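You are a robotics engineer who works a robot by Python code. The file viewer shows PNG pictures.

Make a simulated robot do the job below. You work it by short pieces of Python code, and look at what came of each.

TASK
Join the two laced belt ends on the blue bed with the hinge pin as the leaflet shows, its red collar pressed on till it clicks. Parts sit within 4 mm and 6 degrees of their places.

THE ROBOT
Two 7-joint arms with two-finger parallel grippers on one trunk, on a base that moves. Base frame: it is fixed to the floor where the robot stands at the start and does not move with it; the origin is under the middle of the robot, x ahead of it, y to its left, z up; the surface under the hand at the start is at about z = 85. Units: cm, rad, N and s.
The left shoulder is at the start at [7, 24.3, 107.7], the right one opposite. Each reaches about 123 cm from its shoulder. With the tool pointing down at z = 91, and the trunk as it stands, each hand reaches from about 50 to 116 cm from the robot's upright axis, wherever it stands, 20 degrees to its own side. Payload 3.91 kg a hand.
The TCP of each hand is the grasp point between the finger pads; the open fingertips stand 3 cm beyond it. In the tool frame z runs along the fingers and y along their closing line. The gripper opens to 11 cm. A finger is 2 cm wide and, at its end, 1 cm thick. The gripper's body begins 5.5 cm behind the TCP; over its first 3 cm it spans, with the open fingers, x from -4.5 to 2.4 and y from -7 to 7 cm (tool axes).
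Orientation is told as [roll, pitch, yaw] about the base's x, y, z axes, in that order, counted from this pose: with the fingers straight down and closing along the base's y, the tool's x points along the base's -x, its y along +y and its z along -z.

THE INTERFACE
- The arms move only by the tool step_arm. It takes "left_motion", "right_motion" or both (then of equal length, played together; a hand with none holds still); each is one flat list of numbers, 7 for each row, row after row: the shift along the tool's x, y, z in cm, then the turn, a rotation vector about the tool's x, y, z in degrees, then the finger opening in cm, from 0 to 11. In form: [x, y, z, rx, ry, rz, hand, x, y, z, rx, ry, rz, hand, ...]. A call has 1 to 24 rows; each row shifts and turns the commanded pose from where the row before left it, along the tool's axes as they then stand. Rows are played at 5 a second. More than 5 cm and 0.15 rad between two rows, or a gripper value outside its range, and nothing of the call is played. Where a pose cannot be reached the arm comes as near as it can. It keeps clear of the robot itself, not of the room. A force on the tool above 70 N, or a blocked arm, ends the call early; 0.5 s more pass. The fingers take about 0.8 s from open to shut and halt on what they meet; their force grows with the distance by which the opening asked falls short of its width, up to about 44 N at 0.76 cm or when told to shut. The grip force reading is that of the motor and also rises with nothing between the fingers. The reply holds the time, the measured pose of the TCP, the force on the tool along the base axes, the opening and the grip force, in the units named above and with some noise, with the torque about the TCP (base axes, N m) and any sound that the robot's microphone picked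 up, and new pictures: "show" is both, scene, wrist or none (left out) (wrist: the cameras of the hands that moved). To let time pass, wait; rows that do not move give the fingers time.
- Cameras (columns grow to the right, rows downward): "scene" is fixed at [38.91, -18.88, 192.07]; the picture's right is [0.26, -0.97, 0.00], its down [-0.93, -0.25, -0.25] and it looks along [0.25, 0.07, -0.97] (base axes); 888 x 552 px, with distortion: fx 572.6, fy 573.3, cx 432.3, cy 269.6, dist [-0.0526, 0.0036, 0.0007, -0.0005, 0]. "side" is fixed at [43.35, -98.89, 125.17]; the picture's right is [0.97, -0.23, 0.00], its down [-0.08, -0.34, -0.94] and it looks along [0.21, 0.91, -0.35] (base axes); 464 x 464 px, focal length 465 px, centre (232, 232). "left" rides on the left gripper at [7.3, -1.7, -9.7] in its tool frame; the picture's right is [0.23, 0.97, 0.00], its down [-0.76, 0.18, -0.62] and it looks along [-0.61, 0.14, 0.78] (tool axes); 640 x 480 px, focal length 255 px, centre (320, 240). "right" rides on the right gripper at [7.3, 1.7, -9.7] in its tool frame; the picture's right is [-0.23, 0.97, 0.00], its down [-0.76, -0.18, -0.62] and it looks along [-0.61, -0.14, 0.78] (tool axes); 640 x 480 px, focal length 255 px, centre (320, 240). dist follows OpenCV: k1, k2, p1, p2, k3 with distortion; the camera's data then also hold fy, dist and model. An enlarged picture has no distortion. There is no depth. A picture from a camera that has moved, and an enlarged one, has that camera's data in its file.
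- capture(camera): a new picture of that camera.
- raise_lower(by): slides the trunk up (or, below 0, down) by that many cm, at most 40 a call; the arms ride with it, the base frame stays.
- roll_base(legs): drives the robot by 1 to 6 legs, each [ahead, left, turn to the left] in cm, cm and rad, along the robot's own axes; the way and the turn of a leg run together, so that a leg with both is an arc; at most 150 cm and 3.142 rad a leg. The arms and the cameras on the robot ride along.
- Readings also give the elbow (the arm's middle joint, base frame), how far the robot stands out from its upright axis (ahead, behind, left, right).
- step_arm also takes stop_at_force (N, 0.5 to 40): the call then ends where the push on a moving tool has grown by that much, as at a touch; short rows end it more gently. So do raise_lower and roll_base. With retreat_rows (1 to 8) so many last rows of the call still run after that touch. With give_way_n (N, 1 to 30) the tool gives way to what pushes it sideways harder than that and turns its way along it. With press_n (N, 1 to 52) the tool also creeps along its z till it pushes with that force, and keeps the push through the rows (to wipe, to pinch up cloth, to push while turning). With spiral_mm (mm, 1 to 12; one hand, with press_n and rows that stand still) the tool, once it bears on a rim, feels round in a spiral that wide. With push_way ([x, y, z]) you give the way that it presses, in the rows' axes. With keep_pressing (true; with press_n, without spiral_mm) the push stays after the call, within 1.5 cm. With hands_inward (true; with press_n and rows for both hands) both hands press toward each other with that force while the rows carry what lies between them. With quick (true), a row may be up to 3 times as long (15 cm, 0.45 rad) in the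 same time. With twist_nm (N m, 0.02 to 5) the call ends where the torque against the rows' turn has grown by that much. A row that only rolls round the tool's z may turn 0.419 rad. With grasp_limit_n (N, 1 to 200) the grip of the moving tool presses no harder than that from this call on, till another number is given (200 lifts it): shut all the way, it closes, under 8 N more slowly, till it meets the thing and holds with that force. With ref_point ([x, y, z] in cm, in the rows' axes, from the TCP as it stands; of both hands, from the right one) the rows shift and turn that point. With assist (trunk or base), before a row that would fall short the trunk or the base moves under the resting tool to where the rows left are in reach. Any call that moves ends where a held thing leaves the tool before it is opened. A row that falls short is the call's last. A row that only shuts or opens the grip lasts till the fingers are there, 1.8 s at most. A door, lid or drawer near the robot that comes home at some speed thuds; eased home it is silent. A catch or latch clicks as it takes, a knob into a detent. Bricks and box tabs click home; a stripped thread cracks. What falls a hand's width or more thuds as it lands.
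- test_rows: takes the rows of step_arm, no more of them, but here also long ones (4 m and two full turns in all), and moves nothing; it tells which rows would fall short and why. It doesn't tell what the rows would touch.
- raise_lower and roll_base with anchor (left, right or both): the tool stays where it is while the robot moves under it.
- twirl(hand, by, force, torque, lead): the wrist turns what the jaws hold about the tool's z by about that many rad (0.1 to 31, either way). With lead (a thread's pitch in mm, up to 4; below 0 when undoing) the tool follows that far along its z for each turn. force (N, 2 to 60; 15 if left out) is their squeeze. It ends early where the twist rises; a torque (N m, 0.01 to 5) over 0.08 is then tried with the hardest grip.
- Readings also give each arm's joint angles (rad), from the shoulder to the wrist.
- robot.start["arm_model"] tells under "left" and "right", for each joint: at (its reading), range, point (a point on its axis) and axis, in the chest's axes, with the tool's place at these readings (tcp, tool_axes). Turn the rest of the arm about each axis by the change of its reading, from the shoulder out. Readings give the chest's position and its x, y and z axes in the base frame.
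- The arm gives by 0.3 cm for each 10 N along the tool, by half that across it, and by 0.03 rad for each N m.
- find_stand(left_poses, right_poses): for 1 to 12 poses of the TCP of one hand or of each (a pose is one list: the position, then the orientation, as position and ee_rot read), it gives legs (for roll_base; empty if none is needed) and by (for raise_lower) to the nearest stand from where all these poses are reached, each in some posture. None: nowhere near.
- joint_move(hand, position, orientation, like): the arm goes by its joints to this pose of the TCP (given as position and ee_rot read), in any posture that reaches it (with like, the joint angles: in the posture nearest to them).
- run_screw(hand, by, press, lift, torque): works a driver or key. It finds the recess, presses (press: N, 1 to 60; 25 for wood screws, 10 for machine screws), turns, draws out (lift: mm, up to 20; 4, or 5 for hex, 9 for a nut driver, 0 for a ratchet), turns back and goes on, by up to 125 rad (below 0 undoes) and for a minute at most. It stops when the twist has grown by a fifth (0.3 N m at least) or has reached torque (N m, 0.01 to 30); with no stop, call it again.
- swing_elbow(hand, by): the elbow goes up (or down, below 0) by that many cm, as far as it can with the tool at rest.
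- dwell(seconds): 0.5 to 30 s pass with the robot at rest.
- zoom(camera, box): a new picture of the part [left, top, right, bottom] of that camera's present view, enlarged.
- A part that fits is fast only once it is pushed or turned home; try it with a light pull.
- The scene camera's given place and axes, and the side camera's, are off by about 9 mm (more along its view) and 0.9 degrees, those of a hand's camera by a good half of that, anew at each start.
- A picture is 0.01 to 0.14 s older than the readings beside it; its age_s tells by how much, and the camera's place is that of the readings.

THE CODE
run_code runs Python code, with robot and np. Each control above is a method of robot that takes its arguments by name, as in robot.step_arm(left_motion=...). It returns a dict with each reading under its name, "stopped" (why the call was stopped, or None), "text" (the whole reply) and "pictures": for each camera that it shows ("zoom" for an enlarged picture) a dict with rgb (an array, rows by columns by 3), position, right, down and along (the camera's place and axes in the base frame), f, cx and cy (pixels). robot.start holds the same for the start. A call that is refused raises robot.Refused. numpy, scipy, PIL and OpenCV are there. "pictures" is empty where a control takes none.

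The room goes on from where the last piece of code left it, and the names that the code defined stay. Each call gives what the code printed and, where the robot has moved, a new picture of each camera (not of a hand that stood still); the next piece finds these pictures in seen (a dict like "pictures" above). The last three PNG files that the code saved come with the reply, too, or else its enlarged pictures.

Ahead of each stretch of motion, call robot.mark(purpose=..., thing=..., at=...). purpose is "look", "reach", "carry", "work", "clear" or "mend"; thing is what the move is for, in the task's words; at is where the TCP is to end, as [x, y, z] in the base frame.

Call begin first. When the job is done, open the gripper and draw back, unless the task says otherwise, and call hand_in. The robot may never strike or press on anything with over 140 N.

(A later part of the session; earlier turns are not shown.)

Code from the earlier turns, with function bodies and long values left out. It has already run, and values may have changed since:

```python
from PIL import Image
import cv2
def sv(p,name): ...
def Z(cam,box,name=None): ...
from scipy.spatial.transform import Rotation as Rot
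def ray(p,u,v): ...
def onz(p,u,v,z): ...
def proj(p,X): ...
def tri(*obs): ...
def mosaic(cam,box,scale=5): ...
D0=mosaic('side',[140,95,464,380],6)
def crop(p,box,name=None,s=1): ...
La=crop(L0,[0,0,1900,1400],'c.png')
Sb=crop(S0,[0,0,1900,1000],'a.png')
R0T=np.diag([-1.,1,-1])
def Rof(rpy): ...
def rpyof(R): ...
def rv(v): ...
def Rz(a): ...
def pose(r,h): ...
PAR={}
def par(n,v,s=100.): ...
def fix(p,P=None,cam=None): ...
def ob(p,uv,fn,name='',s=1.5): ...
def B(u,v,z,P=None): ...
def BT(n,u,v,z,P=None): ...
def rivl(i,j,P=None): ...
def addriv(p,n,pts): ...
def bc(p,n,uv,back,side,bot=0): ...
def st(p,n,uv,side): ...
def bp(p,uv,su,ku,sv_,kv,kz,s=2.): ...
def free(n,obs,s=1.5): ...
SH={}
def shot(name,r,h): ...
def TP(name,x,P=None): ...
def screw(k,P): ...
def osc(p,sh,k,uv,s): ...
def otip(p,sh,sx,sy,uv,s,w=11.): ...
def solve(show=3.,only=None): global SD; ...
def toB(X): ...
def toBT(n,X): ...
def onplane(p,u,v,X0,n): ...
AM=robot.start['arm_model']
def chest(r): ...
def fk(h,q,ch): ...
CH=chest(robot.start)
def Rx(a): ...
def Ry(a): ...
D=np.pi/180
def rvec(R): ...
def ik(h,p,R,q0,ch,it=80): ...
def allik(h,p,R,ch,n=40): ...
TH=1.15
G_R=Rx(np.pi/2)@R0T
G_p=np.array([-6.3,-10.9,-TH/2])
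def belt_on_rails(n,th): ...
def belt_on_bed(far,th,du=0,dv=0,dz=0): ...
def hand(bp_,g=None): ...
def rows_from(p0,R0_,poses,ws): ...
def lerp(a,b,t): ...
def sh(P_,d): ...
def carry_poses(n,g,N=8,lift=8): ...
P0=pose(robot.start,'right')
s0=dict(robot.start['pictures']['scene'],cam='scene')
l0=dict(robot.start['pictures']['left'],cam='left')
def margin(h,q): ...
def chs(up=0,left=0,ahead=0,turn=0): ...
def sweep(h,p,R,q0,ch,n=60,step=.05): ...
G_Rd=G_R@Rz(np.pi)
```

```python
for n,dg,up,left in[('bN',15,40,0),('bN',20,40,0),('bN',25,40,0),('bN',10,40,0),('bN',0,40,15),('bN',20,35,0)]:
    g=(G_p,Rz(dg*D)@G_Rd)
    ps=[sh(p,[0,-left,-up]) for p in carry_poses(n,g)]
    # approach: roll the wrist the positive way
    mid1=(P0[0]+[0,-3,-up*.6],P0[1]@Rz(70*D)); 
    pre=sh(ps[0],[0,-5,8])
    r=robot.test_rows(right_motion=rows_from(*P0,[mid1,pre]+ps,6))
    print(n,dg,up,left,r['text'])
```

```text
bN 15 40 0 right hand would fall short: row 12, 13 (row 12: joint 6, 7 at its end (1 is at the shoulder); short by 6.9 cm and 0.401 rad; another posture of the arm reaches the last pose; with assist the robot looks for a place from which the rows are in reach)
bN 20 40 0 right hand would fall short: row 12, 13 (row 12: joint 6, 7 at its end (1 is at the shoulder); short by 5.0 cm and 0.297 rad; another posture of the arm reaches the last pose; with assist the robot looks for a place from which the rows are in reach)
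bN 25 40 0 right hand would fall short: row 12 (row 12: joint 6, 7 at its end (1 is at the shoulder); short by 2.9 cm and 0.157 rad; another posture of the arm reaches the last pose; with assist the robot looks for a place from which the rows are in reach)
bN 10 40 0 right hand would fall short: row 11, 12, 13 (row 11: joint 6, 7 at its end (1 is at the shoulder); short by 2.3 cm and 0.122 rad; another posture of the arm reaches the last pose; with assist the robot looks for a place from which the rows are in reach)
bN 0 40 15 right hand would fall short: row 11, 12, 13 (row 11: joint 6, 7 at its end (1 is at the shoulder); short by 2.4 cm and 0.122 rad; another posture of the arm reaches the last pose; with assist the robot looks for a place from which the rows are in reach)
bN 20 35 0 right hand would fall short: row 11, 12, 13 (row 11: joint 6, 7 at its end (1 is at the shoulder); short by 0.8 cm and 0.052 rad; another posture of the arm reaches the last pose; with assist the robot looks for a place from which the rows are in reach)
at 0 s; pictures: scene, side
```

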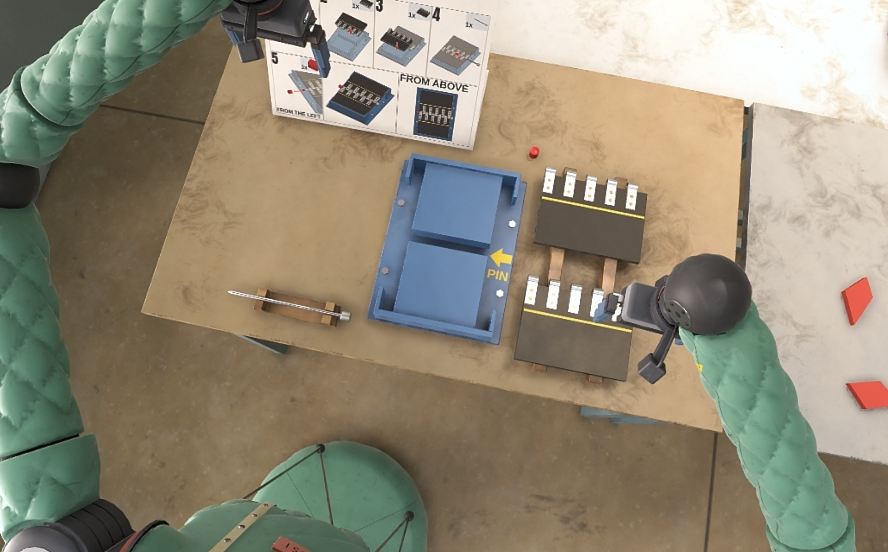

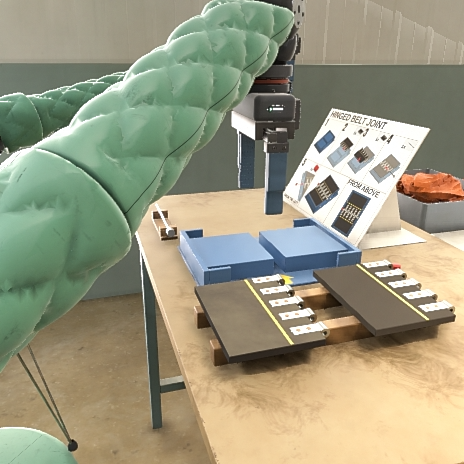

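```python
BC=np.array([[1.8,10,0],[1.8,-10,0],[-14,10,-TH],[-14,-10,-TH]])
def belt_of(hp,g):
    R=hp[1]@g[1].T;return hp[0]-R@g[0],R
lfn=np.cross(PAR['lf3']-PAR['lf1'],PAR['lf2']-PAR['lf1']);lfn/=np.linalg.norm(lfn)
def lfdist(X): return np.where(X[:,1]>-15,(X-PAR['lf1'])@lfn,99).min()
for dg,up,left in[(15,40,0),(20,40,0),(20,38,0)]:
    g=(G_p,Rz(dg*D)@G_Rd);ch=chs(up,left)
    A_=sh(hand(belt_on_rails('bN',7*D),g),[0,0,10]);B_=sh(hand(belt_on_bed(1,7*D),g),[-3,0,8])
    qa,ea=max(sweep('right',*A_,[1.2,1,-1.3,1.2,0,1.5,-.2],ch),key=lambda o:margin('right',o[0]))
    qb,eb=max([o for o in sweep('right',*B_,[.6,-.2,-.4,1.2,-1.5,-1.8,-.6],ch) if o[1][2]>99],key=lambda o:margin('right',o[0]))
    print(dg,up,qa,ea,qb,eb);ps=[]
    for t in np.linspace(0,1,11):
        p,R,pts,_=fk('right',qa+(qb-qa)*t,ch);R=Rot.from_matrix(R).as_matrix();b=belt_of((p,R),g);X=b[0]+BC@b[1].T;ps.append((p,R))
        if dg==20 and up==40: print(p,'tilt',np.arccos(b[1][2,2])/D,'zmin',X[:,2].min(),'xmax',X[:,0].max(),'leaf',lfdist(X),pts[3])
    ps=[hand(belt_on_rails('bN',7*D),g)]+ps+[hand(belt_on_bed(1,7*D),g)]
    ps.append(sh(ps[-1],[-1,3.5,0.3]));ps.append(sh(ps[-1],[-1,0,10]))
    ps=[sh(p,[0,-left,-up]) for p in ps]
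    mid1=(P0[0]+[0,-3,-up*.6],P0[1]@Rz(70*D)); pre=sh(ps[0],[0,-5,8])
    print(robot.test_rows(right_motion=rows_from(*P0,[mid1,pre]+ps,6))['text'])
```

```text
15 40 [ 1.3   1.1  -2.13  1.3  -0.07  1.58 -0.77] [ 32.95 -70.93 138.48] [ 0.27 -0.29 -0.43  1.33 -1.61 -1.73 -0.08] [24.12 -7.52 99.04]
every row is in reach
20 40 [ 1.33  1.06 -2.17  1.27 -0.1   1.65 -0.79] [ 34.75 -69.93 138.7 ] [ 0.4  -0.05 -0.77  1.38 -1.26 -1.93 -0.05] [ 30.28 -18.99  99.  ]
[ 62.11 -50.04 100.81] tilt 7.000021000940259 zmin 97.690348352496 xmax 70.12825611284569 leaf 99.0 [ 34.75 -69.93 138.7 ]
[ 68.44 -39.56  94.11] tilt 20.206402252933746 zmin 85.87701382528854 xmax 77.52113855807383 leaf 99.0 [ 38.75 -66.27 134.91]
[ 74.52 -28.92  89.07] tilt 30.723044466457253 zmin 77.49765430443573 xmax 87.12205476237212 leaf 3.1629950044660013 [ 41.81 -62.1  130.54]
[ 80.17 -18.45  86.48] tilt 37.7391636876723 zmin 73.84401282054324 xmax 96.75449541157371 leaf -6.175545822653621 [ 43.81 -57.47 125.8 ]
[85.06 -8.96 86.63] tilt 40.60175175248813 zmin 75.26428198957265 xmax 105.07512288769125 leaf -12.028598572571465 [ 44.73 -52.48 120.9 ]
[88.74 -1.51 89.15] tilt 39.00899435186738 zmin 80.86776072988809 xmax 110.68392981080977 leaf -14.027643995792594 [ 44.57 -47.2  116.05]
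[90.78  2.95 93.06] tilt 33.26641812116781 zmin 88.36909118281841 xmax 112.32577158064899 leaf -15.850729076807815 [ 43.36 -41.7  111.46]
[90.72  4.14 97.  ] tilt 24.33109112482459 zmin 93.49936167534052 xmax 112.87730714275393 leaf -13.895454123481201 [ 41.2  -36.06 107.31]
[88.11  2.65 99.68] tilt 13.676621072677582 zmin 97.56991600711837 xmax 109.43534103879597 leaf -8.322373784854065 [ 38.2  -30.35 103.77]
[ 82.66  -0.08 100.46] tilt 3.6323241163868274 zmin 99.4097674859415 xmax 99.559254761639 leaf 0.8677539514917901 [ 34.5  -24.65 100.96]
[74.52 -2.17 99.57] tilt 6.999990492121394 zmin 96.45244265535122 xmax 83.57463115986938 leaf 14.762194485756023 [ 30.28 -18.99  99.  ]
every row is in reach
Traceback (most recent call last):
  File "code18", line 11, in <module>
    qb,eb=max([o for o in sweep('right',*B_,[.6,-.2,-.4,1.2,-1.5,-1.8,-.6],ch) if o[1][2]>99],key=lambda o:margin('right',o[0]))
          ~~~^^^^^^^^^^^^^^^^^^^^^^^^^^^^^^^^^^^^^^^^^^^^^^^^^^^^^^^^^^^^^^^^^^^^^^^^^^^^^^^^^^^^^^^^^^^^^^^^^^^^^^^^^^^^^^^^^^^
ValueError: max() iterable argument is empty
at 0 s; pictures: scene, side
```

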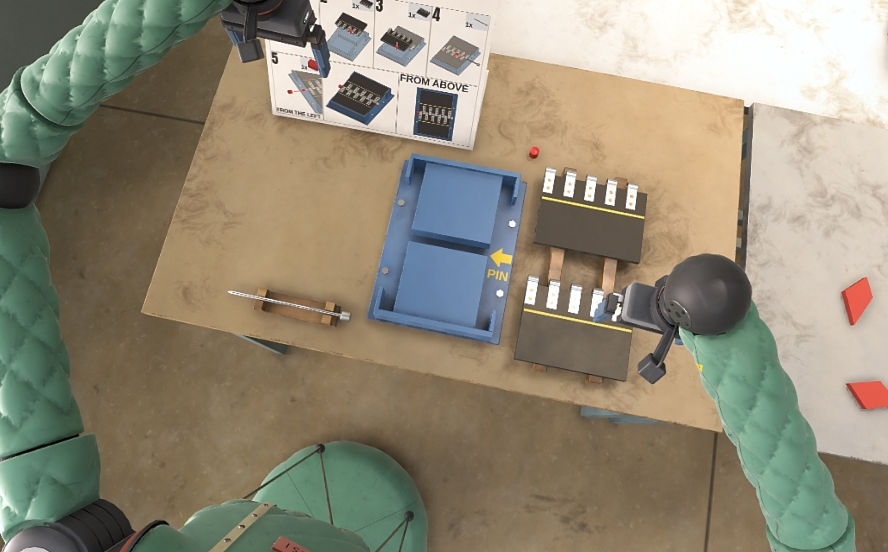

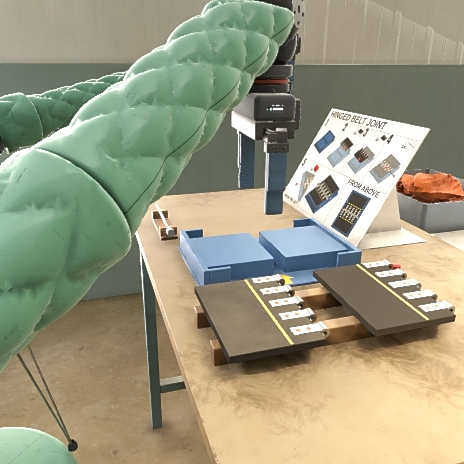

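```python
def carry2(n,g,phi,h,back=0,N=14,l0=7,l1=6):
    a=belt_on_rails(n,7*D);b=belt_on_bed(1,7*D);c=np.array([-6.3,0,0])
    ca=a[0]+a[1]@c;cb=b[0]+b[1]@c;out=[]
    for t in np.linspace(0,1,N+1):
        s=np.sin(np.pi*t)
        R=Rz(PAR[n][2]+t*(PAR['bed'][2]-np.pi-PAR[n][2]))@Rx(-(7+phi*s)*D)
        out.append(hand((ca+(cb-ca)*t+[-back*s,0,l0+(l1-l0)*t+h*s]-R@c,R),g))
    return [hand(a,g)]+out+[hand(b,g)]
up=40;left=0
for dg in(15,20):
  g=(G_p,Rz(dg*D)@G_Rd)
  for h in(6,12):
    for phi in(0,6,12,18,24,30):
        ps=carry2('bN',g,phi,h)
        Xs=[(lambda b:b[0]+BC@b[1].T)(belt_of(p,g)) for p in ps[1:-1]]
        ps.append(sh(ps[-1],[-1,3.5,0.3]));ps.append(sh(ps[-1],[-1,0,10]))
        ps=[sh(p,[0,-left,-up]) for p in ps]
        mid1=(P0[0]+[0,-3,-up*.6],P0[1]@Rz(70*D)); pre=sh(ps[0],[0,-5,8])
        print(dg,h,phi,'zmin %.1f leaf %.1f'%(min(X[:,2].min() for X in Xs),min(lfdist(X) for X in Xs)),robot.test_rows(right_motion=rows_from(*P0,[mid1,pre]+ps,6))['text'][:130])
```

```text
15 6 0 zmin 94.5 leaf 11.2 right hand would fall short: row 16, 17, 18, 19, 21 (row 16: joint 6, 7 at its end (1 is at the shoulder); short by 0.4 cm and 0.0
15 6 6 zmin 94.5 leaf 11.2 right hand would fall short: row 17, 18, 19, 21 (row 17: joint 6, 7 at its end (1 is at the shoulder); short by 4.7 cm and 0.227 r
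15 6 12 zmin 94.5 leaf 11.2 right hand would fall short: row 17, 18, 19, 21 (row 17: joint 6, 7 at its end (1 is at the shoulder); short by 4.6 cm and 0.227 r
15 6 18 zmin 94.5 leaf 11.2 right hand would fall short: row 17 (row 17: the arm would meet the robot's body; short by 5.0 cm and 0.244 rad; another posture o
15 6 24 zmin 94.5 leaf 11.2 every row is in reach
15 6 30 zmin 94.5 leaf 11.2 every row is in reach
15 12 0 zmin 94.5 leaf 11.2 right hand would fall short: row 16, 17, 18, 19, 20, 21 (row 16: joint 6, 7 at its end (1 is at the shoulder); short by 2.5 cm and
15 12 6 zmin 94.5 leaf 11.2 right hand would fall short: row 16, 17, 18, 19, 20, 21 (row 16: joint 6, 7 at its end (1 is at the shoulder); short by 2.4 cm and
15 12 12 zmin 94.5 leaf 11.2 right hand would fall short: row 16, 17, 18, 19, 20, 21 (row 16: joint 6, 7 at its end (1 is at the shoulder); short by 1.7 cm and
15 12 18 zmin 94.5 leaf 11.2 every row is in reach
15 12 24 zmin 94.5 leaf 11.2 every row is in reach
15 12 30 zmin 94.5 leaf 11.2 right hand would fall short: row 12, 13, 14, 15, 16, 17, 18, 19, 20, 21 (row 12: joint 5 at its end (1 is at the shoulder); short 
20 6 0 zmin 94.5 leaf 11.2 right hand would fall short: row 17, 18, 21 (row 17: joint 6, 7 at its end (1 is at the shoulder); short by 1.7 cm and 0.087 rad; 
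20 6 6 zmin 94.5 leaf 11.2 right hand would fall short: row 17, 18, 21 (row 17: joint 6, 7 at its end (1 is at the shoulder); short by 1.1 cm and 0.07 rad; a
20 6 12 zmin 94.5 leaf 11.2 right hand would fall short: row 17, 18, 21 (row 17: joint 6, 7 at its end (1 is at the shoulder); short by 1.1 cm and 0.07 rad; a
20 6 18 zmin 94.5 leaf 11.2 right hand would fall short: row 18 (row 18: the arm would meet the robot's body; short by 3.6 cm and 0.175 rad; another posture o
20 6 24 zmin 94.5 leaf 11.2 every row is in reach
20 6 30 zmin 94.5 leaf 11.2 every row is in reach
20 12 0 zmin 94.5 leaf 11.2 right hand would fall short: row 17, 18, 21 (row 17: joint 6, 7 at its end (1 is at the shoulder); short by 4.1 cm and 0.175 rad; 
20 12 6 zmin 94.5 leaf 11.2 right hand would fall short: row 17, 18, 21 (row 17: joint 6, 7 at its end (1 is at the shoulder); short by 3.4 cm and 0.157 rad; 
20 12 12 zmin 94.5 leaf 11.2 right hand would fall short: row 17, 18, 21 (row 17: joint 6, 7 at its end (1 is at the shoulder); short by 3.4 cm and 0.157 rad; 
20 12 18 zmin 94.5 leaf 11.2 every row is in reach
20 12 24 zmin 94.5 leaf 11.2 every row is in reach
20 12 30 zmin 94.5 leaf 11.2 right hand would fall short: row 13, 14, 15, 16, 17, 18, 19, 20, 21 (row 13: joint 5 at its end (1 is at the shoulder); short by 4
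at 0 s; pictures: scene, side
```

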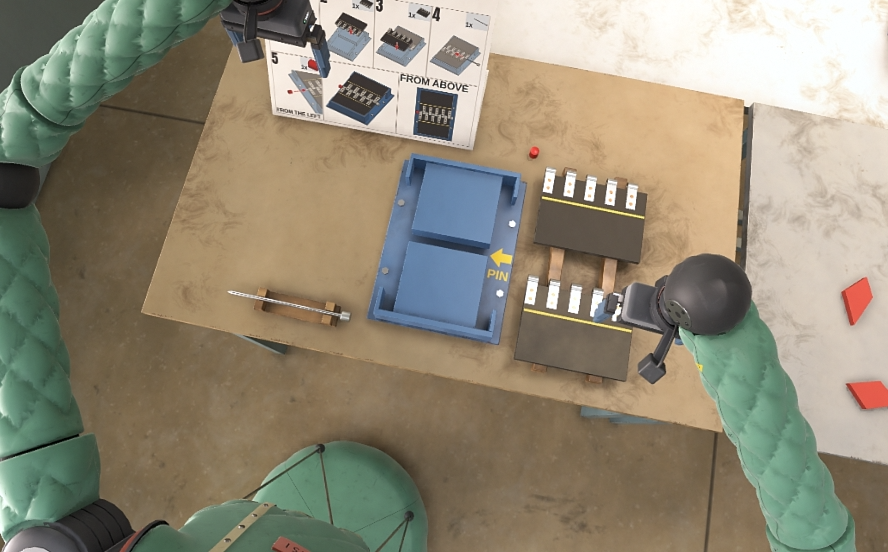

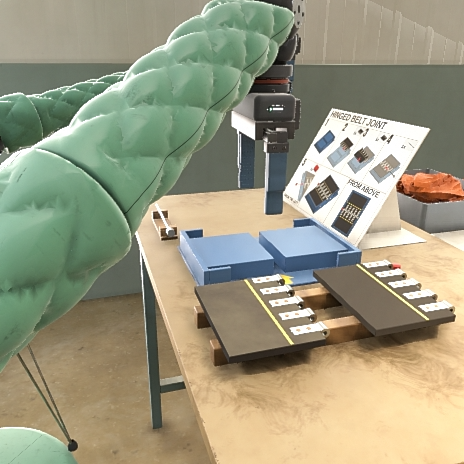

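```python
LAST=robot.start
def rep(r,hs=('right',)):
    global LAST;LAST=r
    if r['stopped']: print('STOPPED',r['stopped'])
    for h in hs: print(h,r[h+'_position'],r[h+'_ee_rot'],'F',r[h+'_wrist_force'],'M',r[h+'_moment'],'w',r[h+'_width'],'gf',r[h+'_gripper_force'],'q',r[h+'_joint angles'],'el',r[h+'_elbow'])
    ex=[k for k in r if k not in robot.start and k!='pictures']
    print('t',r['time_s'],'chest',r['chest position'],{k:r[k] for k in ex})
    return r
robot.mark(purpose='reach',thing='first belt end',at=list(robot.start['right_position']))
r=rep(robot.raise_lower(by=40,anchor='right'),('right','left'))
print(r['text'])
```

```text
right [59.46, -44.1, 111.51] [0.002, 0.002, -0.001] F [0.0, -0.2, -0.1] M [0.03, -0.01, 0.0] w 10.99 gf 0.1 q [1.058, 1.34, -1.34, 2.122, -1.817, 1.398, -2.351] el [21.56, -76.28, 140.32]
left [82.38, 15.53, 160.44] [0.004, 0.002, -0.001] F [0.9, 0.7, 0.0] M [0.03, 0.03, 0.03] w 11.0 gf 0.1 q [1.772, 0.581, -1.237, 1.503, 1.717, -2.016, 0.981] el [52.69, 51.1, 158.41]
t 6.7 chest [1.35, -0.4, 147.41] {}
time_s: 6.7
left_position: [82.38, 15.53, 160.44]
left_ee_rot: [0.004, 0.002, -0.001]
left_wrist_force: [0.9, 0.7, 0.0]
left_moment: [0.03, 0.03, 0.03]
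left_width: 11.0
left_gripper_force: 0.1
left_joint angles: [1.772, 0.581, -1.237, 1.503, 1.717, -2.016, 0.981]
left_elbow: [52.69, 51.1, 158.41]
right_position: [59.46, -44.1, 111.51]
right_ee_rot: [0.002, 0.002, -0.001]
right_wrist_force: [0.0, -0.2, -0.1]
right_moment: [0.03, -0.01, 0.0]
right_width: 10.99
right_gripper_force: 0.1
right_joint angles: [1.058, 1.34, -1.34, 2.122, -1.817, 1.398, -2.351]
right_elbow: [21.56, -76.28, 140.32]
trunk travel left (down, up): [-92.2, 1.8]
robot x, y, heading: [-0.07, -0.38, -0.004]
stands out: [88.9, 27.0, 60.2, 85.1]
chest position: [1.35, -0.4, 147.41]
chest axes: [[1.0, 0.0, -0.009], [0.0, 1.0, 0.0023], [0.009, -0.0023, 1.0]]
at 7 s; pictures: scene, left, side
```

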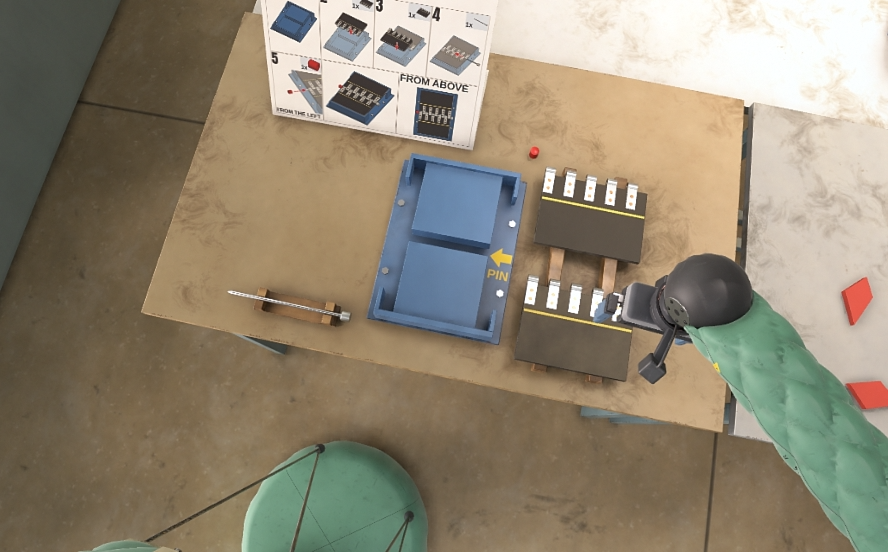

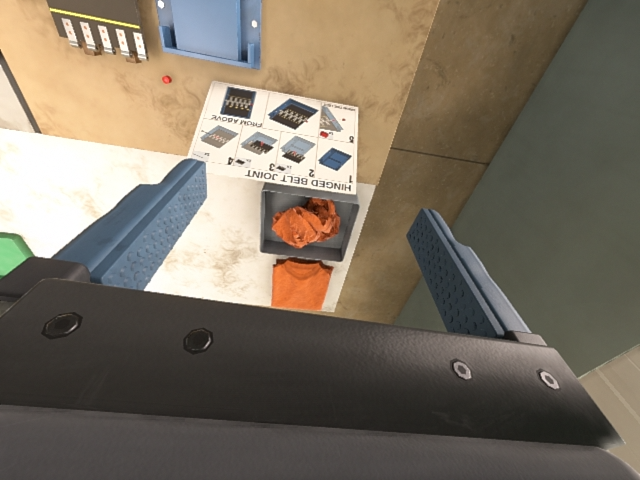

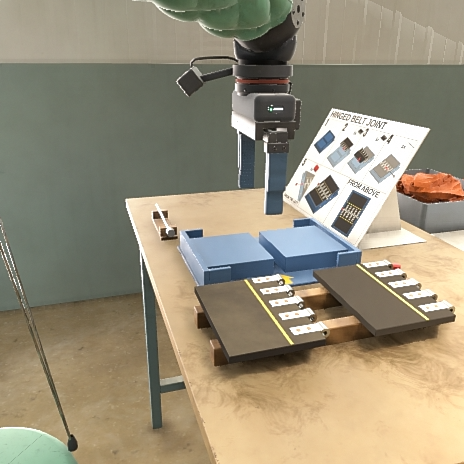

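```python
L1=mosaic('left',[30,0,380,200],5);sv(L1,'a.png');shot('l1',LAST,'left')
DG=18*D
g1=(np.array([-6.0,-11.0,-TH/2]),Rz(DG)@G_Rd)
def handpts(P_,w):
    pts=[[x,y*5.55,z] for x in(-2.4,2.4) for y in(-1,1) for z in(-5.5,-10)]+[[x,y*(w/2+t),z] for x in(-1.1,1.1) for y in(-1,1) for t,z in((0,3),(1,3),(1.4,0),(1.5,-6.5))]+[[7.3+a,1.7+b,-9.7+c] for a in(-1,3.5) for b in(-2,2.5) for c in(-3.5,1)]+[[-4.5,b,c] for b in(-2,2) for c in(-6,-10)]
    return P_[0]+np.array(pts)@P_[1].T
print('finger corners in belt frame',[g1[0]+g1[1]@np.array([x,0,3]) for x in(-1,1)])
HP1=hand(belt_on_rails('bN',7*D),g1)
PRE1=sh(HP1,-3.6*HP1[1][:,2]+[0,0,-0.3])
def smooth(t): return t*t*(3-2*t)
def ease(t,a=.2):
    v=1/(1-a);return np.where(t<a,v*t*t/(2*a),np.where(t>1-a,1-v*(1-t)**2/(2*a),v*(t-a/2)))
def swingroll(Ra_,Rb_,sgn=0):
    ax=np.cross(Ra_[:,2],Rb_[:,2]);an=np.arctan2(np.linalg.norm(ax),Ra_[:,2]@Rb_[:,2]);ax=ax/max(np.linalg.norm(ax),1e-9)*an
    M=(rv(ax)@Ra_).T@Rb_;ro=np.arctan2(M[1,0],M[0,0])
    if sgn and ro*sgn<0: ro+=2*np.pi*sgn
    return lambda t,t2=None:rv(ax*t)@Ra_@Rz(ro*(t if t2 is None else t2))
def bez(ps,t):
    ps=[np.array(p,float) for p in ps]
    while len(ps)>1: ps=[a+(b-a)*t for a,b in zip(ps,ps[1:])]
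    return ps[0]
def chk(rows):
    a=np.array(rows).reshape(-1,7);print('rows',len(a),'max step %.2f cm %.3f rad'%(np.linalg.norm(a[:,:3],axis=1).max(),np.linalg.norm(a[:,3:6],axis=1).max()*D))
Pc=pose(LAST,'right');T1=sh(PRE1,[0,0,1.0]);fR_=swingroll(Pc[1],T1[1],1)
ts=ease(np.linspace(0,1,25)[1:],.1)
ap=[(bez([Pc[0],T1[0]+[0,-1,13],T1[0]],smooth(u)),fR_(t)) for t,u in zip(ts,np.linspace(0,1,25)[1:])]
ws=[11]*6+[6.2]*18
rows=rows_from(*Pc,ap,ws);chk(rows)
print([round(handpts(p,w)[:,2].min(),1) for p,w in zip(ap,ws)],handpts(HP1,6.2)[:,2].min(),handpts(PRE1,6.2)[:,2].min())
print(robot.test_rows(right_motion=rows)['text'])
for h,phi in[(9,18),(9,21),(9,24),(9,27)]:
    ps=ap[5::6]+carry2('bN',g1,phi,h);ps.append(sh(ps[-1],[-1,3.5,0.3]));ps.append(sh(ps[-1],[-1,0,10]))
    print(h,phi,robot.test_rows(right_motion=rows_from(*Pc,ps,6))['text'])
```

```text
finger corners in belt frame [array([-7.88, -8.46, -0.58]), array([-5.98, -7.84, -0.58])]
rows 24 max step 1.38 cm 0.146 rad
[np.float64(108.3), np.float64(107.9), np.float64(107.2), np.float64(106.5), np.float64(105.8), np.float64(105.0), np.float64(104.7), np.float64(104.0), np.float64(103.2), np.float64(102.4), np.float64(101.3), np.float64(99.8), np.float64(98.3), np.float64(96.7), np.float64(95.1), np.float64(93.6), np.float64(92.2), np.float64(90.9), np.float64(89.8), np.float64(88.9), np.float64(88.2), np.float64(87.8), np.float64(87.3), np.float64(87.0)] 85.85877858137616 85.97603526083164
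every row is in reach
9 18 every row is in reach
9 21 every row is in reach
9 24 every row is in reach
9 27 every row is in reach
at 7 s; pictures: scene, side, a.png
```

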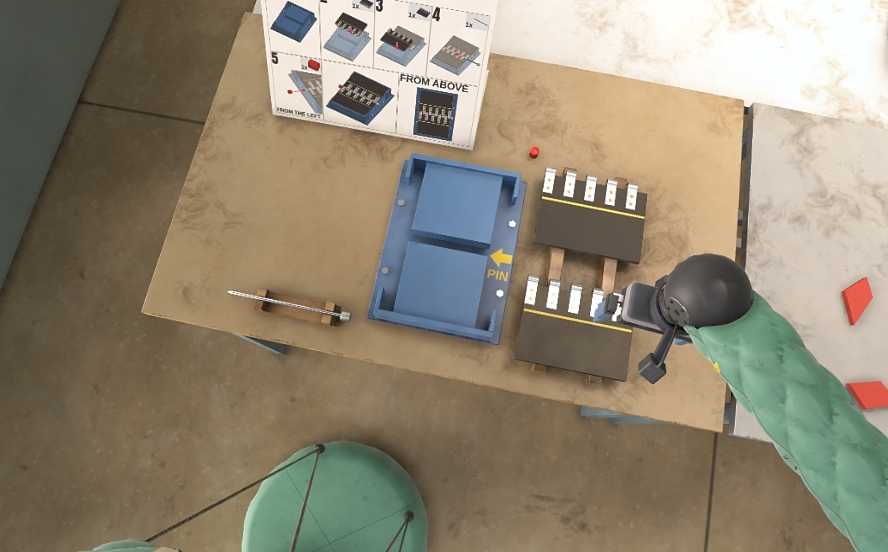

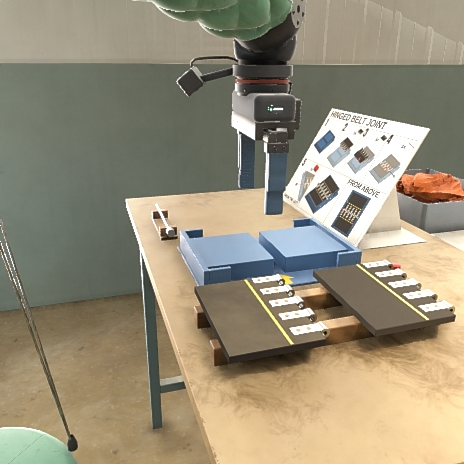

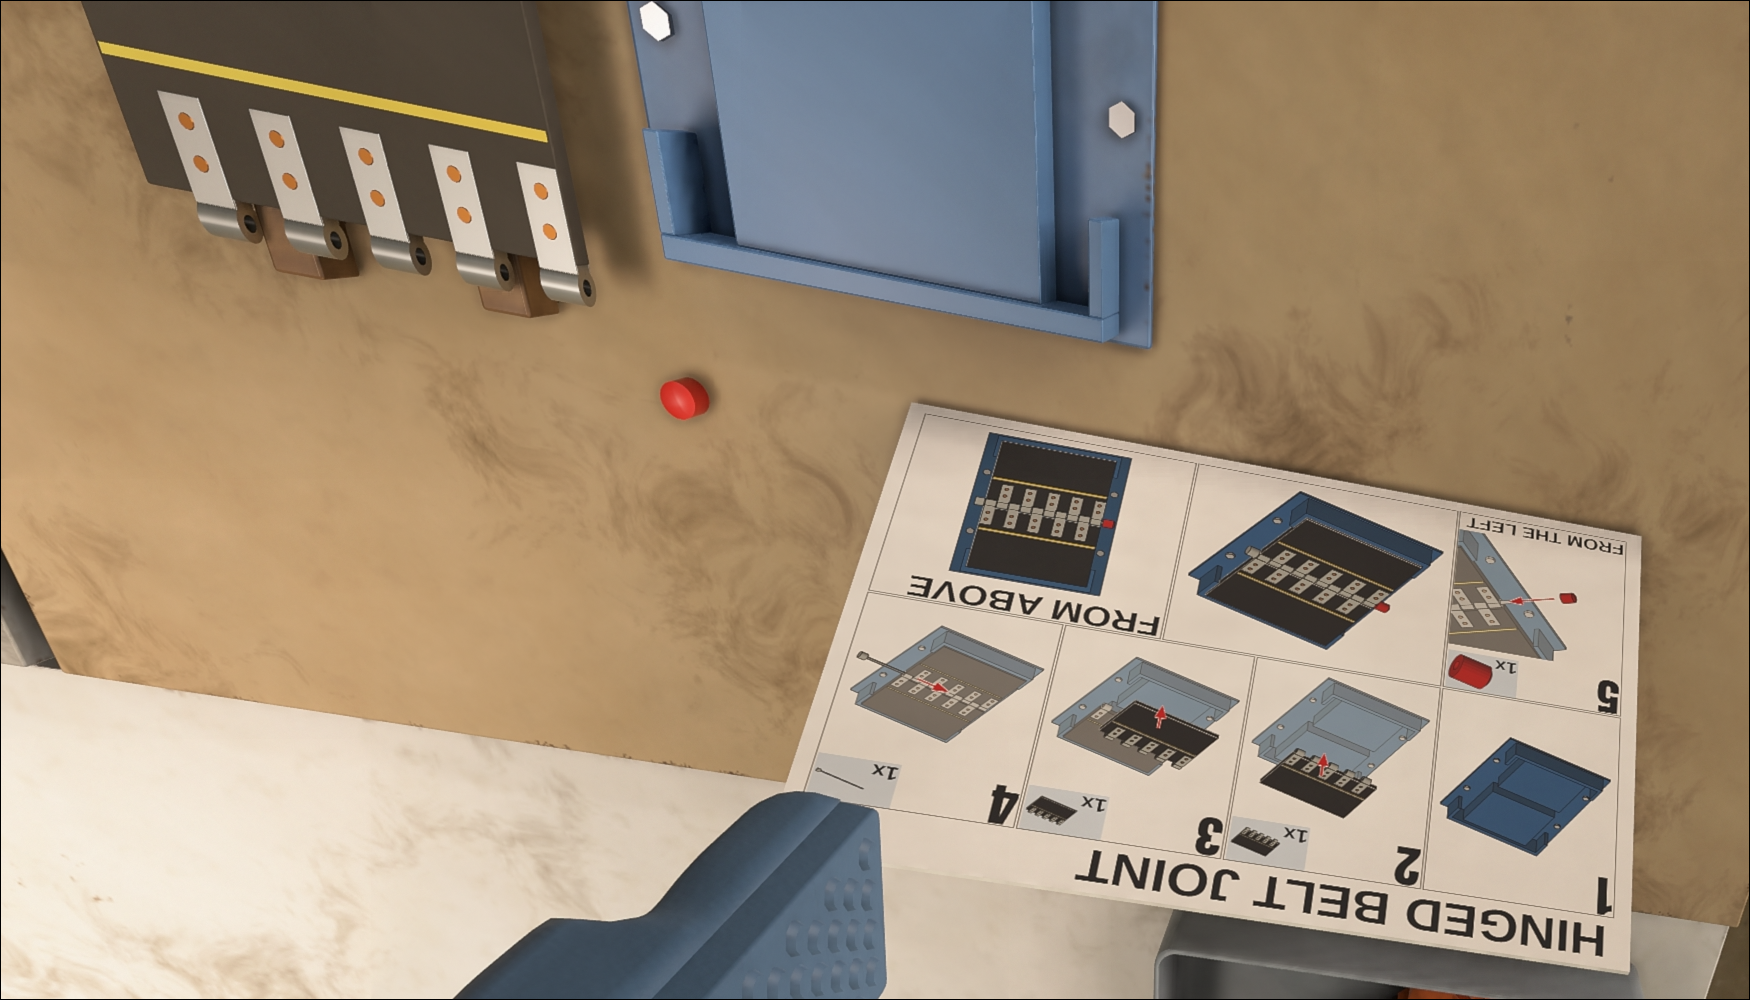

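```python
L1['shot']='l1'
addriv(L1,'bF',[(550,232),(541,191),(464,215),(454,174),(377.5,198),(365.5,156.5),(290,181),(276.5,139),(201,163.5),(186,121)])
for n,uv in[('collar',(678,399.5)),('lf1',(925,413.5)),('lf2',(1627,542)),('lf4',(949,571)),('lf5',(990,432)),('lf6',(1132,458)),('lf7',(1301,491)),('lf8',(1327,649)),('lf9',(1351,818))]:
    ob(L1,uv,lambda P,n=n:P[n],n,1.5)
for a in[(L1,(1103,342),1,'L2',1,'wo','w'),(L1,(665,258),1,'L2',-1,'wo','w'),(L1,(1042,303),1,'L',1,'pw','p'),(L1,(737,245),1,'L',-1,'pw','p')]: bp(*a)
for p,uv,su,s_ in[(L1,(1122,119.5),1,1),(L1,(655,21),1,-1)]:
    ob(p,uv,lambda P,su=su,s_=s_:B(su*P['bolt'][0],s_*P['bolt'][1],P['bolt'][2],P),'bolt',1.2)
free('spot',[(La,(1460,348)),(L1,(1568,319)),(Sb,(542,994))],3)
solve()
for n in('bed','zp','bN','bF','zb','collar','spot','c_left','c_right','c_scene','c_side'): print(n,PAR[n].round(4).tolist())
print('rail foot',onplane(fix(D0),448,1638,np.array([53.1,-46.03,88]),Rz(.066)[:,1]))
print([toBT('bN',x)[1:].round(1).tolist() for x in [ (lambda X:X[np.argmax([toBT('bN',y)[1]-10*max(0,y[2]-90.5) for y in X])])(handpts(p,w)) for p,w in zip(ap[14:],ws[14:])]])
```

```text
rms 0.5445349653802279
   left lf9 [-5.27  0.57]
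bed [70.9069, -13.3597, 0.0663]
zp [88.8607]
bN [67.6892, -38.9315, 0.0642]
bF [89.6307, -37.4581, 0.0624]
zb [89.3867]
collar [94.6363, -24.6769, 86.7649]
spot [80.0544, 22.1525, 84.6967]
c_left [0.3008, -0.1646, 1.0986, -0.0046, 0.002, -0.0006, 0.0029]
c_right [-0.6566, -0.2802, 0.9973, 0.0019, -0.0034, -0.0065, -0.0012]
c_scene [-0.2858, 0.5373, 1.2307, 0.004, 0.0006, -0.0042, 0.0017]
c_side [-0.7323, -0.8901, 0.3527, -0.0119, 0.0116, -0.0059, -0.0099]
rail foot [ 53.22 -46.02  85.28]
[[-12.4, 5.8], [-12.7, 4.3], [-12.8, 2.8], [-12.9, 1.5], [-12.8, 0.4], [-11.7, 1.1], [-11.6, 0.2], [-11.5, -0.4], [-11.5, -0.8], [-11.4, -0.9]]
at 7 s; pictures: none, as the robot has not moved
```

```python
HP1=hand(belt_on_rails('bN',7*D),g1)
PRE1=sh(HP1,-3.6*HP1[1][:,2]+[0,0,-0.3])
Pc=pose(LAST,'right');T1=sh(PRE1,[0,0,0.6]);fR_=swingroll(Pc[1],T1[1],1)
ap=[(bez([Pc[0],T1[0]+[0,-1,13],T1[0]],smooth(u)),fR_(t)) for t,u in zip(ts,np.linspace(0,1,25)[1:])]
rows=rows_from(*Pc,ap,ws);chk(rows)
robot.mark(purpose='reach',thing='first belt end',at=[float(x) for x in HP1[0]])
r=rep(robot.step_arm(right_motion=rows));print(T1[0],rpyof(T1[1]).round(3).tolist())
```

```text
rows 24 max step 1.40 cm 0.146 rad
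right [63.76, -53.18, 91.69] [-1.454, -0.032, -2.764] F [0.7, 0.2, -0.5] M [0.01, 0.03, 0.0] w 6.18 gf 0.0 q [0.806, 1.004, -1.45, 1.03, -0.4, 1.766, -0.689] el [30.8, -67.85, 125.96]
t 12.4 chest [1.47, -0.34, 147.58] {"right joints allow a turn about the tool's z of": [4.014, -2.443]}
[ 63.72 -53.42  91.61] [-1.455, -0.038, -2.765]
at 12 s; pictures: scene, right, side
```

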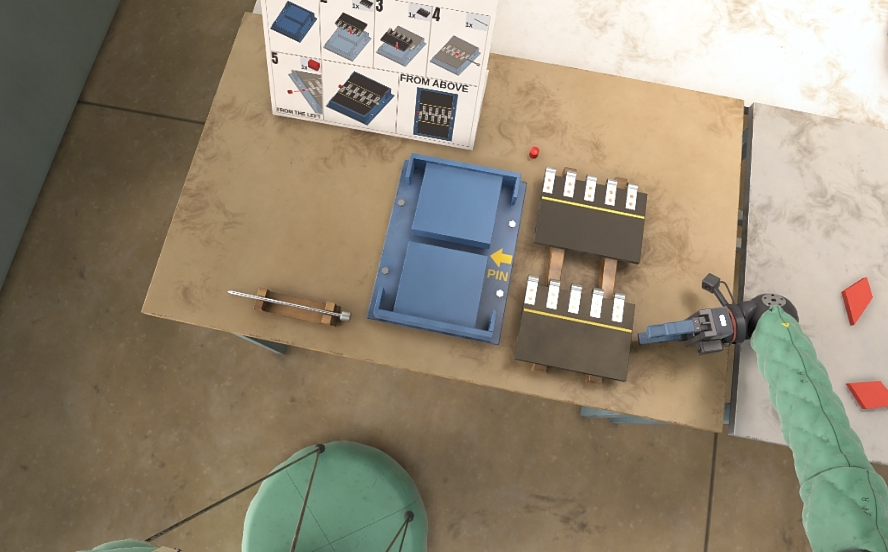

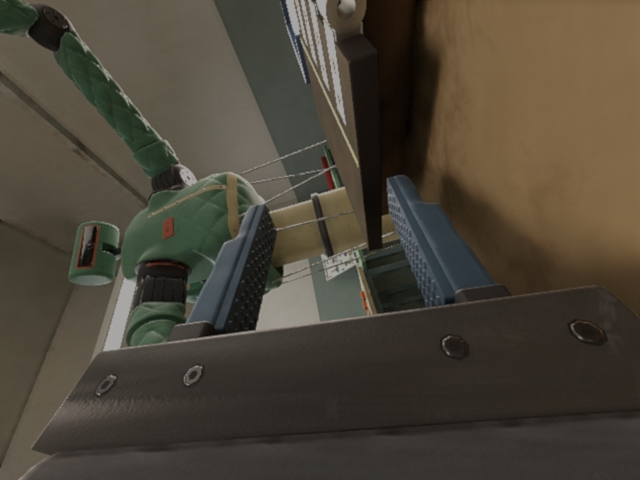

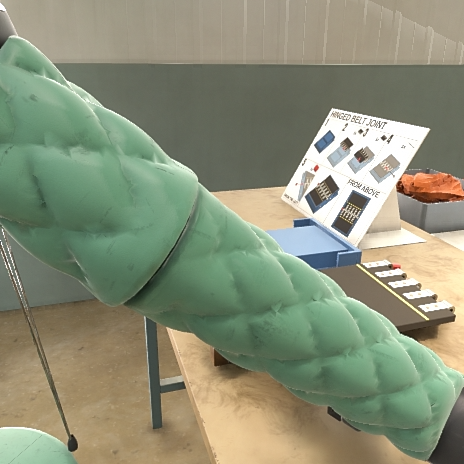

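```python
EXT={}
for h in('left','right'):
    p=robot.start['pictures'][h];P_=pose(robot.start,h);A=np.stack([p['right'],p['down'],p['along']],1)
    EXT[h]=(P_[1].T@(p['position']-P_[0]),Rot.from_matrix(P_[1].T@A).as_matrix())
def pose_of_pic(p,h):
    A=Rot.from_matrix(np.stack([p['right'],p['down'],p['along']],1)).as_matrix();R=A@EXT[h][1].T
    return np.array(p['position'])-R@EXT[h][0],R
def now(h): return pose_of_pic(robot.capture(camera=h)['pictures'][h],h)
def boxlines(f,xs,ys,zs):
    L=[]
    for y in ys:
        for z in zs: L.append([f(xs[0],y,z),f(xs[1],y,z)])
    for x in xs:
        for z in zs: L.append([f(x,ys[0],z),f(x,ys[1],z)])
        for y in ys: L.append([f(x,y,zs[0]),f(x,y,zs[1])])
    return L
def fr(P_): return lambda x,y,z:P_[0]+P_[1]@np.array([x,y,z],float)
def beltlines(bp_):
    f=fr(bp_);L=boxlines(f,(-14,0),(-10,10),(-TH,0))
    for i in range(5):
        for s in(-.9,.9): L.append([f(1+.8*np.cos(a),9-4*i+s,-TH/2+.8*np.sin(a)) for a in np.linspace(0,6.283,25)])
        for j in(0,1): L.append([f(*(rivl(i,j)+[.3*np.cos(a),.3*np.sin(a),0])) for a in np.linspace(0,6.283,13)])
    return L
def bedlines():
    g=lambda k:float(PAR[k][0]);L=[]
    for s in(1,-1):
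        L+=boxlines(B,(s*g('g'),s*g('L')),(-g('pw'),g('pw')),(-g('hp'),0))+boxlines(B,(s*g('L'),s*g('L2')),(-g('wo'),g('wo')),(-g('hp'),g('hw')))
        for t in(1,-1): L+=boxlines(B,(s*g('gu'),s*g('L')),(t*g('wi'),t*g('wo')),(-g('hp'),g('hw')))
    return L
def handlines(P_,w):
    f=fr(P_);L=boxlines(f,(-2.3,2.3),(-5.55,5.55),(-7.45,-5.55))
    for s in(1,-1): L+=boxlines(f,(-1,1),(s*w/2,s*(w/2+1)),(0,3))
    return L
def draw(p,Ls,name,cols=((255,0,0),(0,255,0),(0,255,255),(255,0,255))):
    q=fix(p);im=np.ascontiguousarray(p['rgb'].copy())
    for L,c in zip(Ls,cols):
        for l in L:
            l=np.array(l)
            if ((l-q['position'])@q['along']).min()<.5: continue
            cv2.polylines(im,[np.round(np.clip(proj(q,l),-2e4,2e4)*16).astype(np.int32)],False,c,1,cv2.LINE_AA,4)
    Image.fromarray(im).save(name)
Pn=now('right');print(Pn[0],rpyof(Pn[1]).round(4).tolist())
R1=mosaic('right',[200,0,520,300],4);S1=mosaic('scene',[600,265,790,385],6)
bN0=belt_on_rails('bN',0)
draw(R1,[beltlines(bN0),handlines(Pn,6.18)],'a.png');draw(S1,[beltlines(bN0),handlines(Pn,6.18)],'b.png');sv(R1,'c.png')
```

```text
[ 63.76 -52.98  91.89] [-1.4537, -0.0339, -2.7654]
at 12 s; pictures: a.png, b.png, c.png
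```

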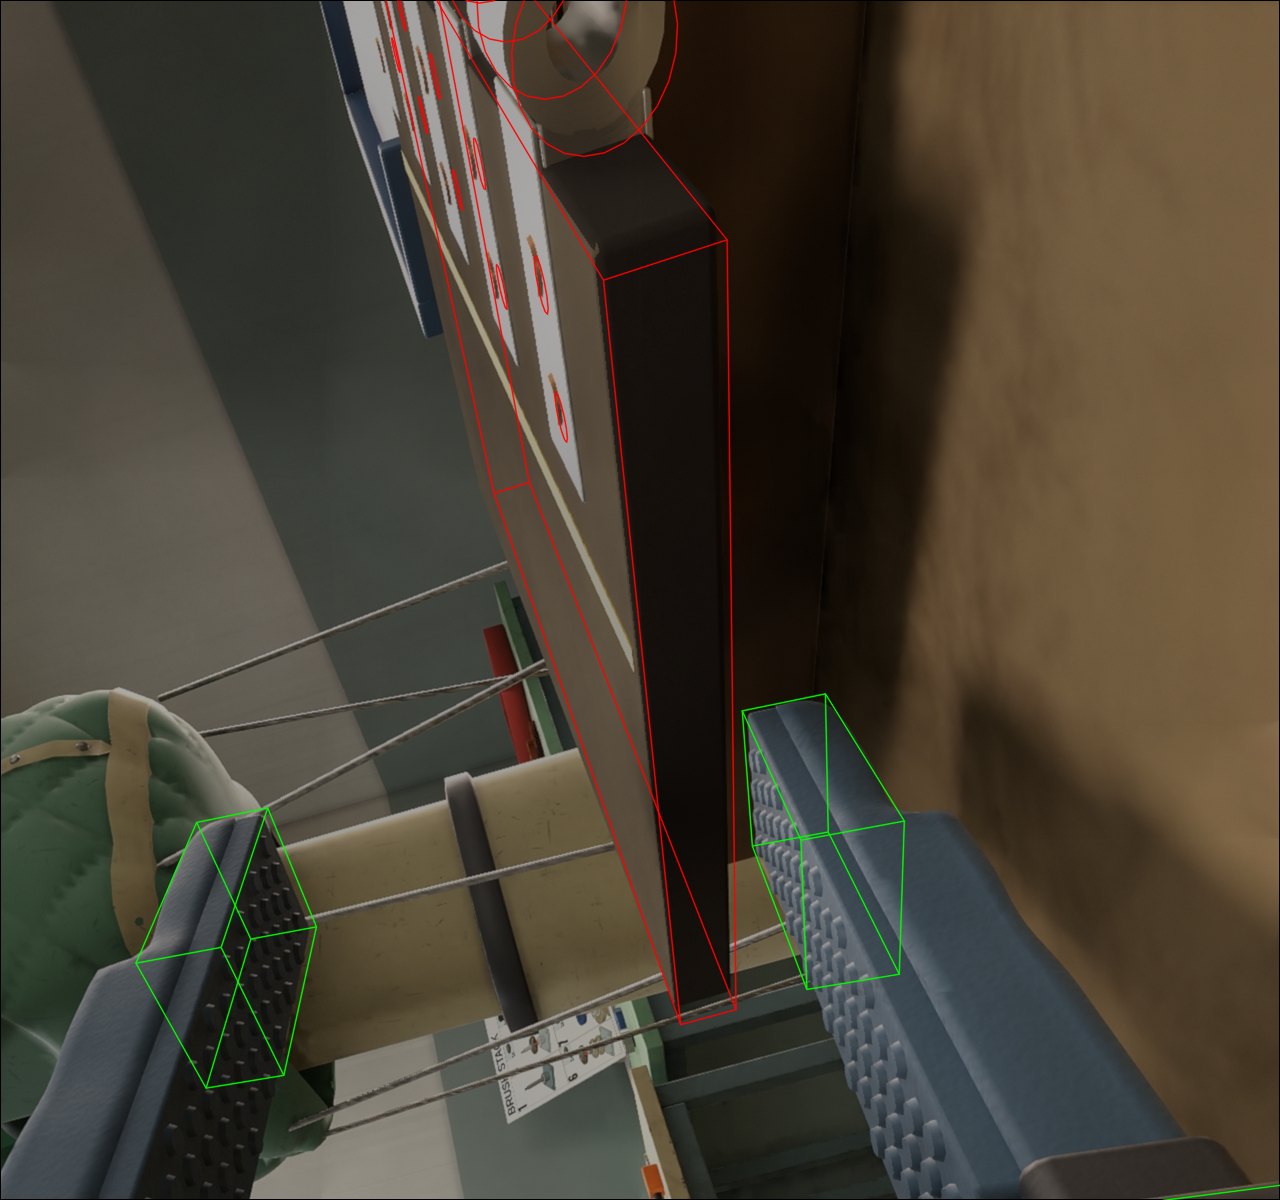

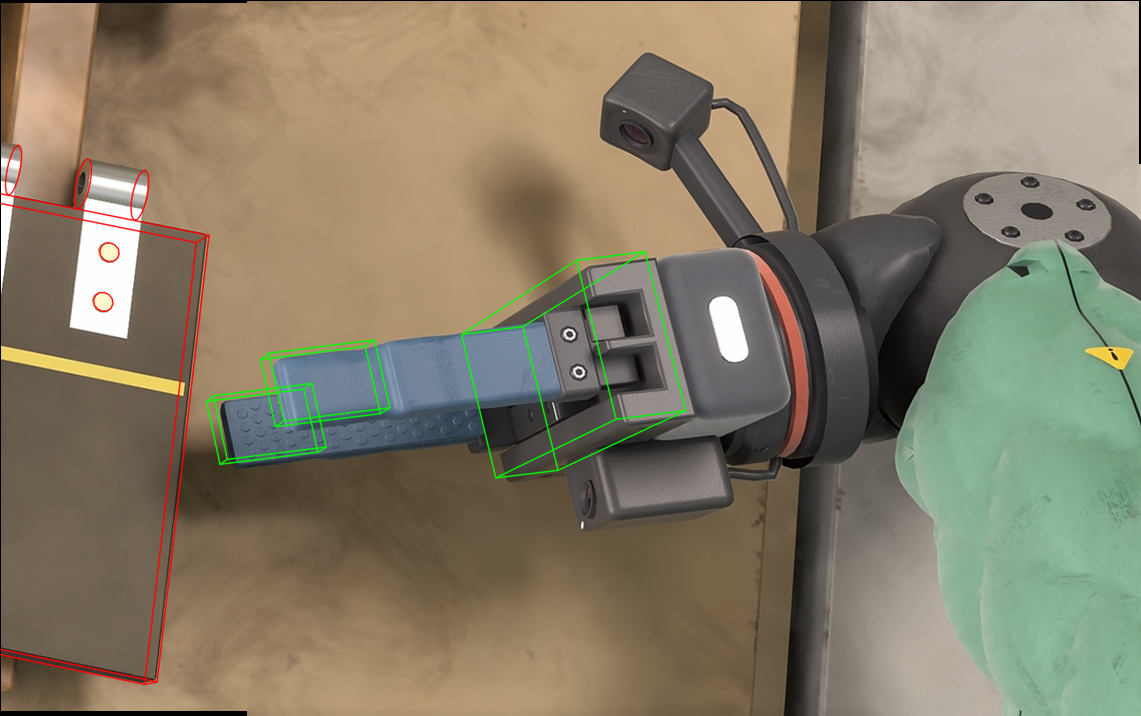

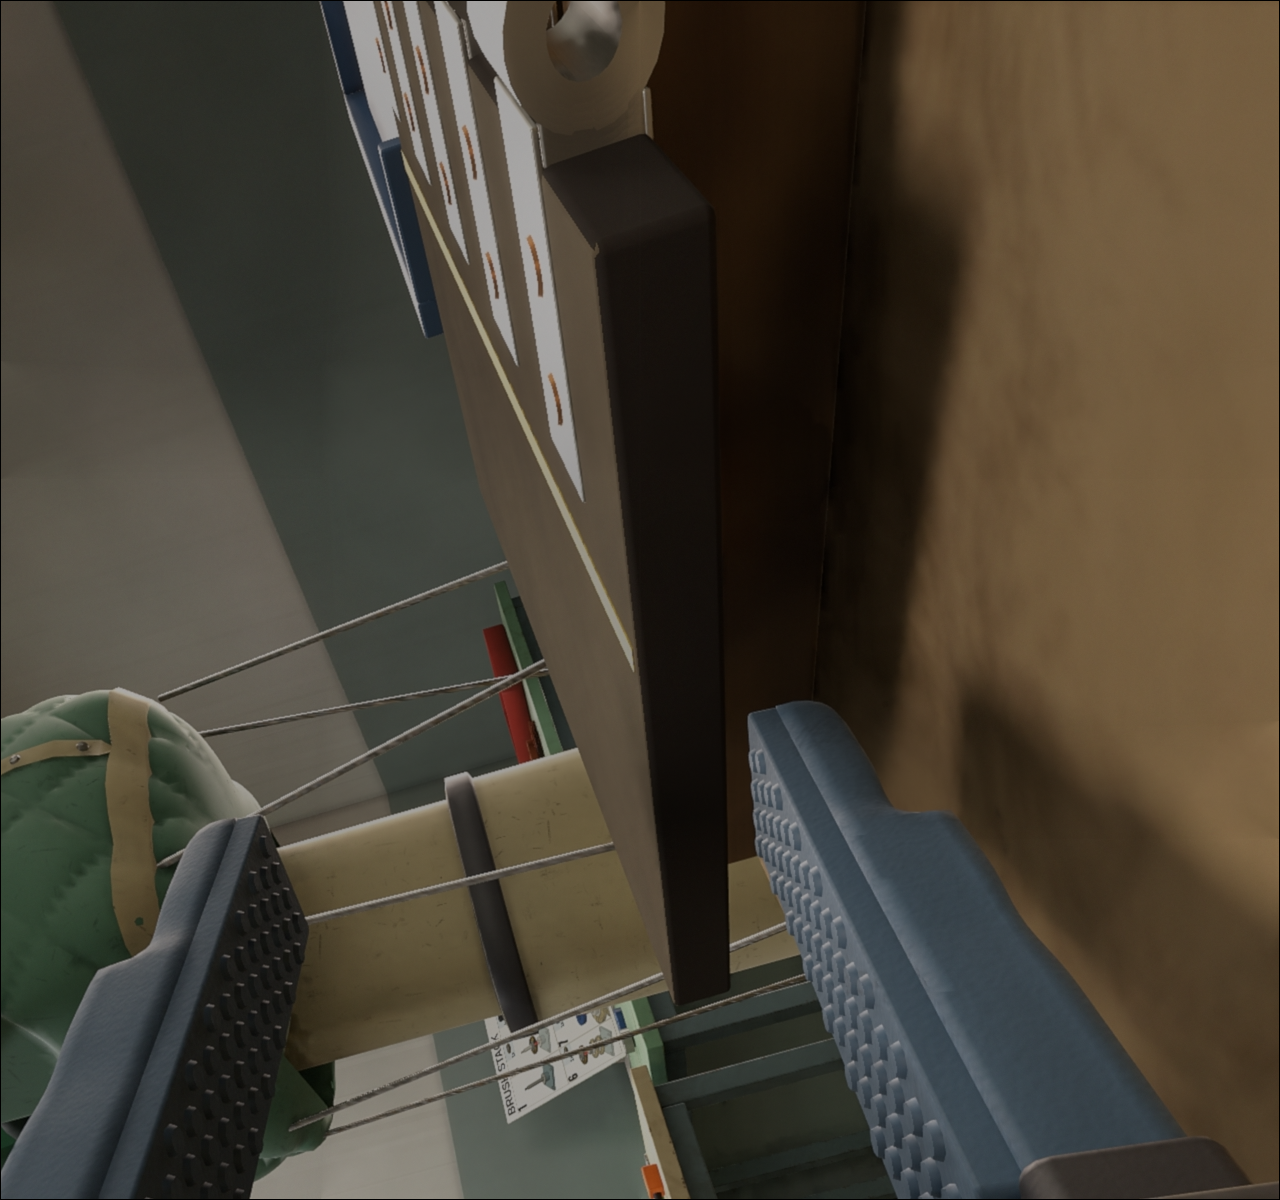

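```python
print(EXT['right'][0],EXT['left'][0])
for p in[seen['right'],R1]+[robot.capture(camera='right')['pictures']['right'] for i in range(4)]:
    P_=pose_of_pic(p,'right');print(p['position'],P_[0],rpyof(P_[1]).round(4).tolist(),p['age_s'])
print(R1['spread'])
P_=pose(LAST,'right');print(P_[1].T@(R1['position']-P_[0]))
P_=SH['l1'];print(P_[1].T@(L1['position']-P_[0]))
print(LAST['text'])
draw(S1,[beltlines(bN0),handlines(pose(LAST,'right'),6.18)],'b.png')
```

```text
[ 7.22  1.95 -9.71] [ 7.26 -1.84 -9.67]
[ 74.07 -59.52  90.84] [ 63.76 -52.98  91.89] [-1.4537, -0.0339, -2.7654] 0.034
[ 74.07 -59.52  90.84] [ 63.76 -52.98  91.89] [-1.4537, -0.0339, -2.7654] 0.034
[ 74.07 -59.52  90.84] [ 63.76 -52.98  91.89] [-1.4537, -0.0339, -2.7654] 0.034
[ 74.07 -59.52  90.84] [ 63.76 -52.98  91.89] [-1.4537, -0.0339, -2.7654] 0.034
[ 74.07 -59.52  90.84] [ 63.76 -52.98  91.89] [-1.4537, -0.0339, -2.7654] 0.034
[ 74.07 -59.52  90.84] [ 63.76 -52.98  91.89] [-1.4537, -0.0339, -2.7654] 0.034
(array([0., 0., 0.]), array([0., 0., 0.]))
[ 7.27  1.74 -9.56]
[ 7.36 -1.8  -9.73]
time_s: 12.4
left_position: [82.29, 15.46, 160.5]
left_ee_rot: [0.004, 0.002, -0.001]
left_wrist_force: [-0.1, 1.0, 0.0]
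left_moment: [0.0, 0.01, 0.03]
left_width: 11.0
left_gripper_force: 0.1
left_joint angles: [1.77, 0.585, -1.237, 1.506, 1.717, -2.016, 0.983]
left_elbow: [52.75, 51.17, 158.34]
right_position: [63.76, -53.18, 91.69]
right_ee_rot: [-1.454, -0.032, -2.764]
right_wrist_force: [0.7, 0.2, -0.5]
right_moment: [0.01, 0.03, 0.0]
right_width: 6.18
right_gripper_force: 0.0
right_joint angles: [0.806, 1.004, -1.45, 1.03, -0.4, 1.766, -0.689]
right_elbow: [30.8, -67.85, 125.96]
right joints allow a turn about the tool's z of: [4.014, -2.443]
trunk travel left (down, up): [-92.2, 1.8]
robot x, y, heading: [-0.07, -0.38, -0.004]
stands out: [88.9, 27.0, 60.3, 77.7]
chest position: [1.47, -0.34, 147.58]
chest axes: [[1.0, 0.0001, -0.0098], [0.0, 1.0, 0.0026], [0.0098, -0.0026, 0.9999]]
at 12 s; pictures: b.png
```

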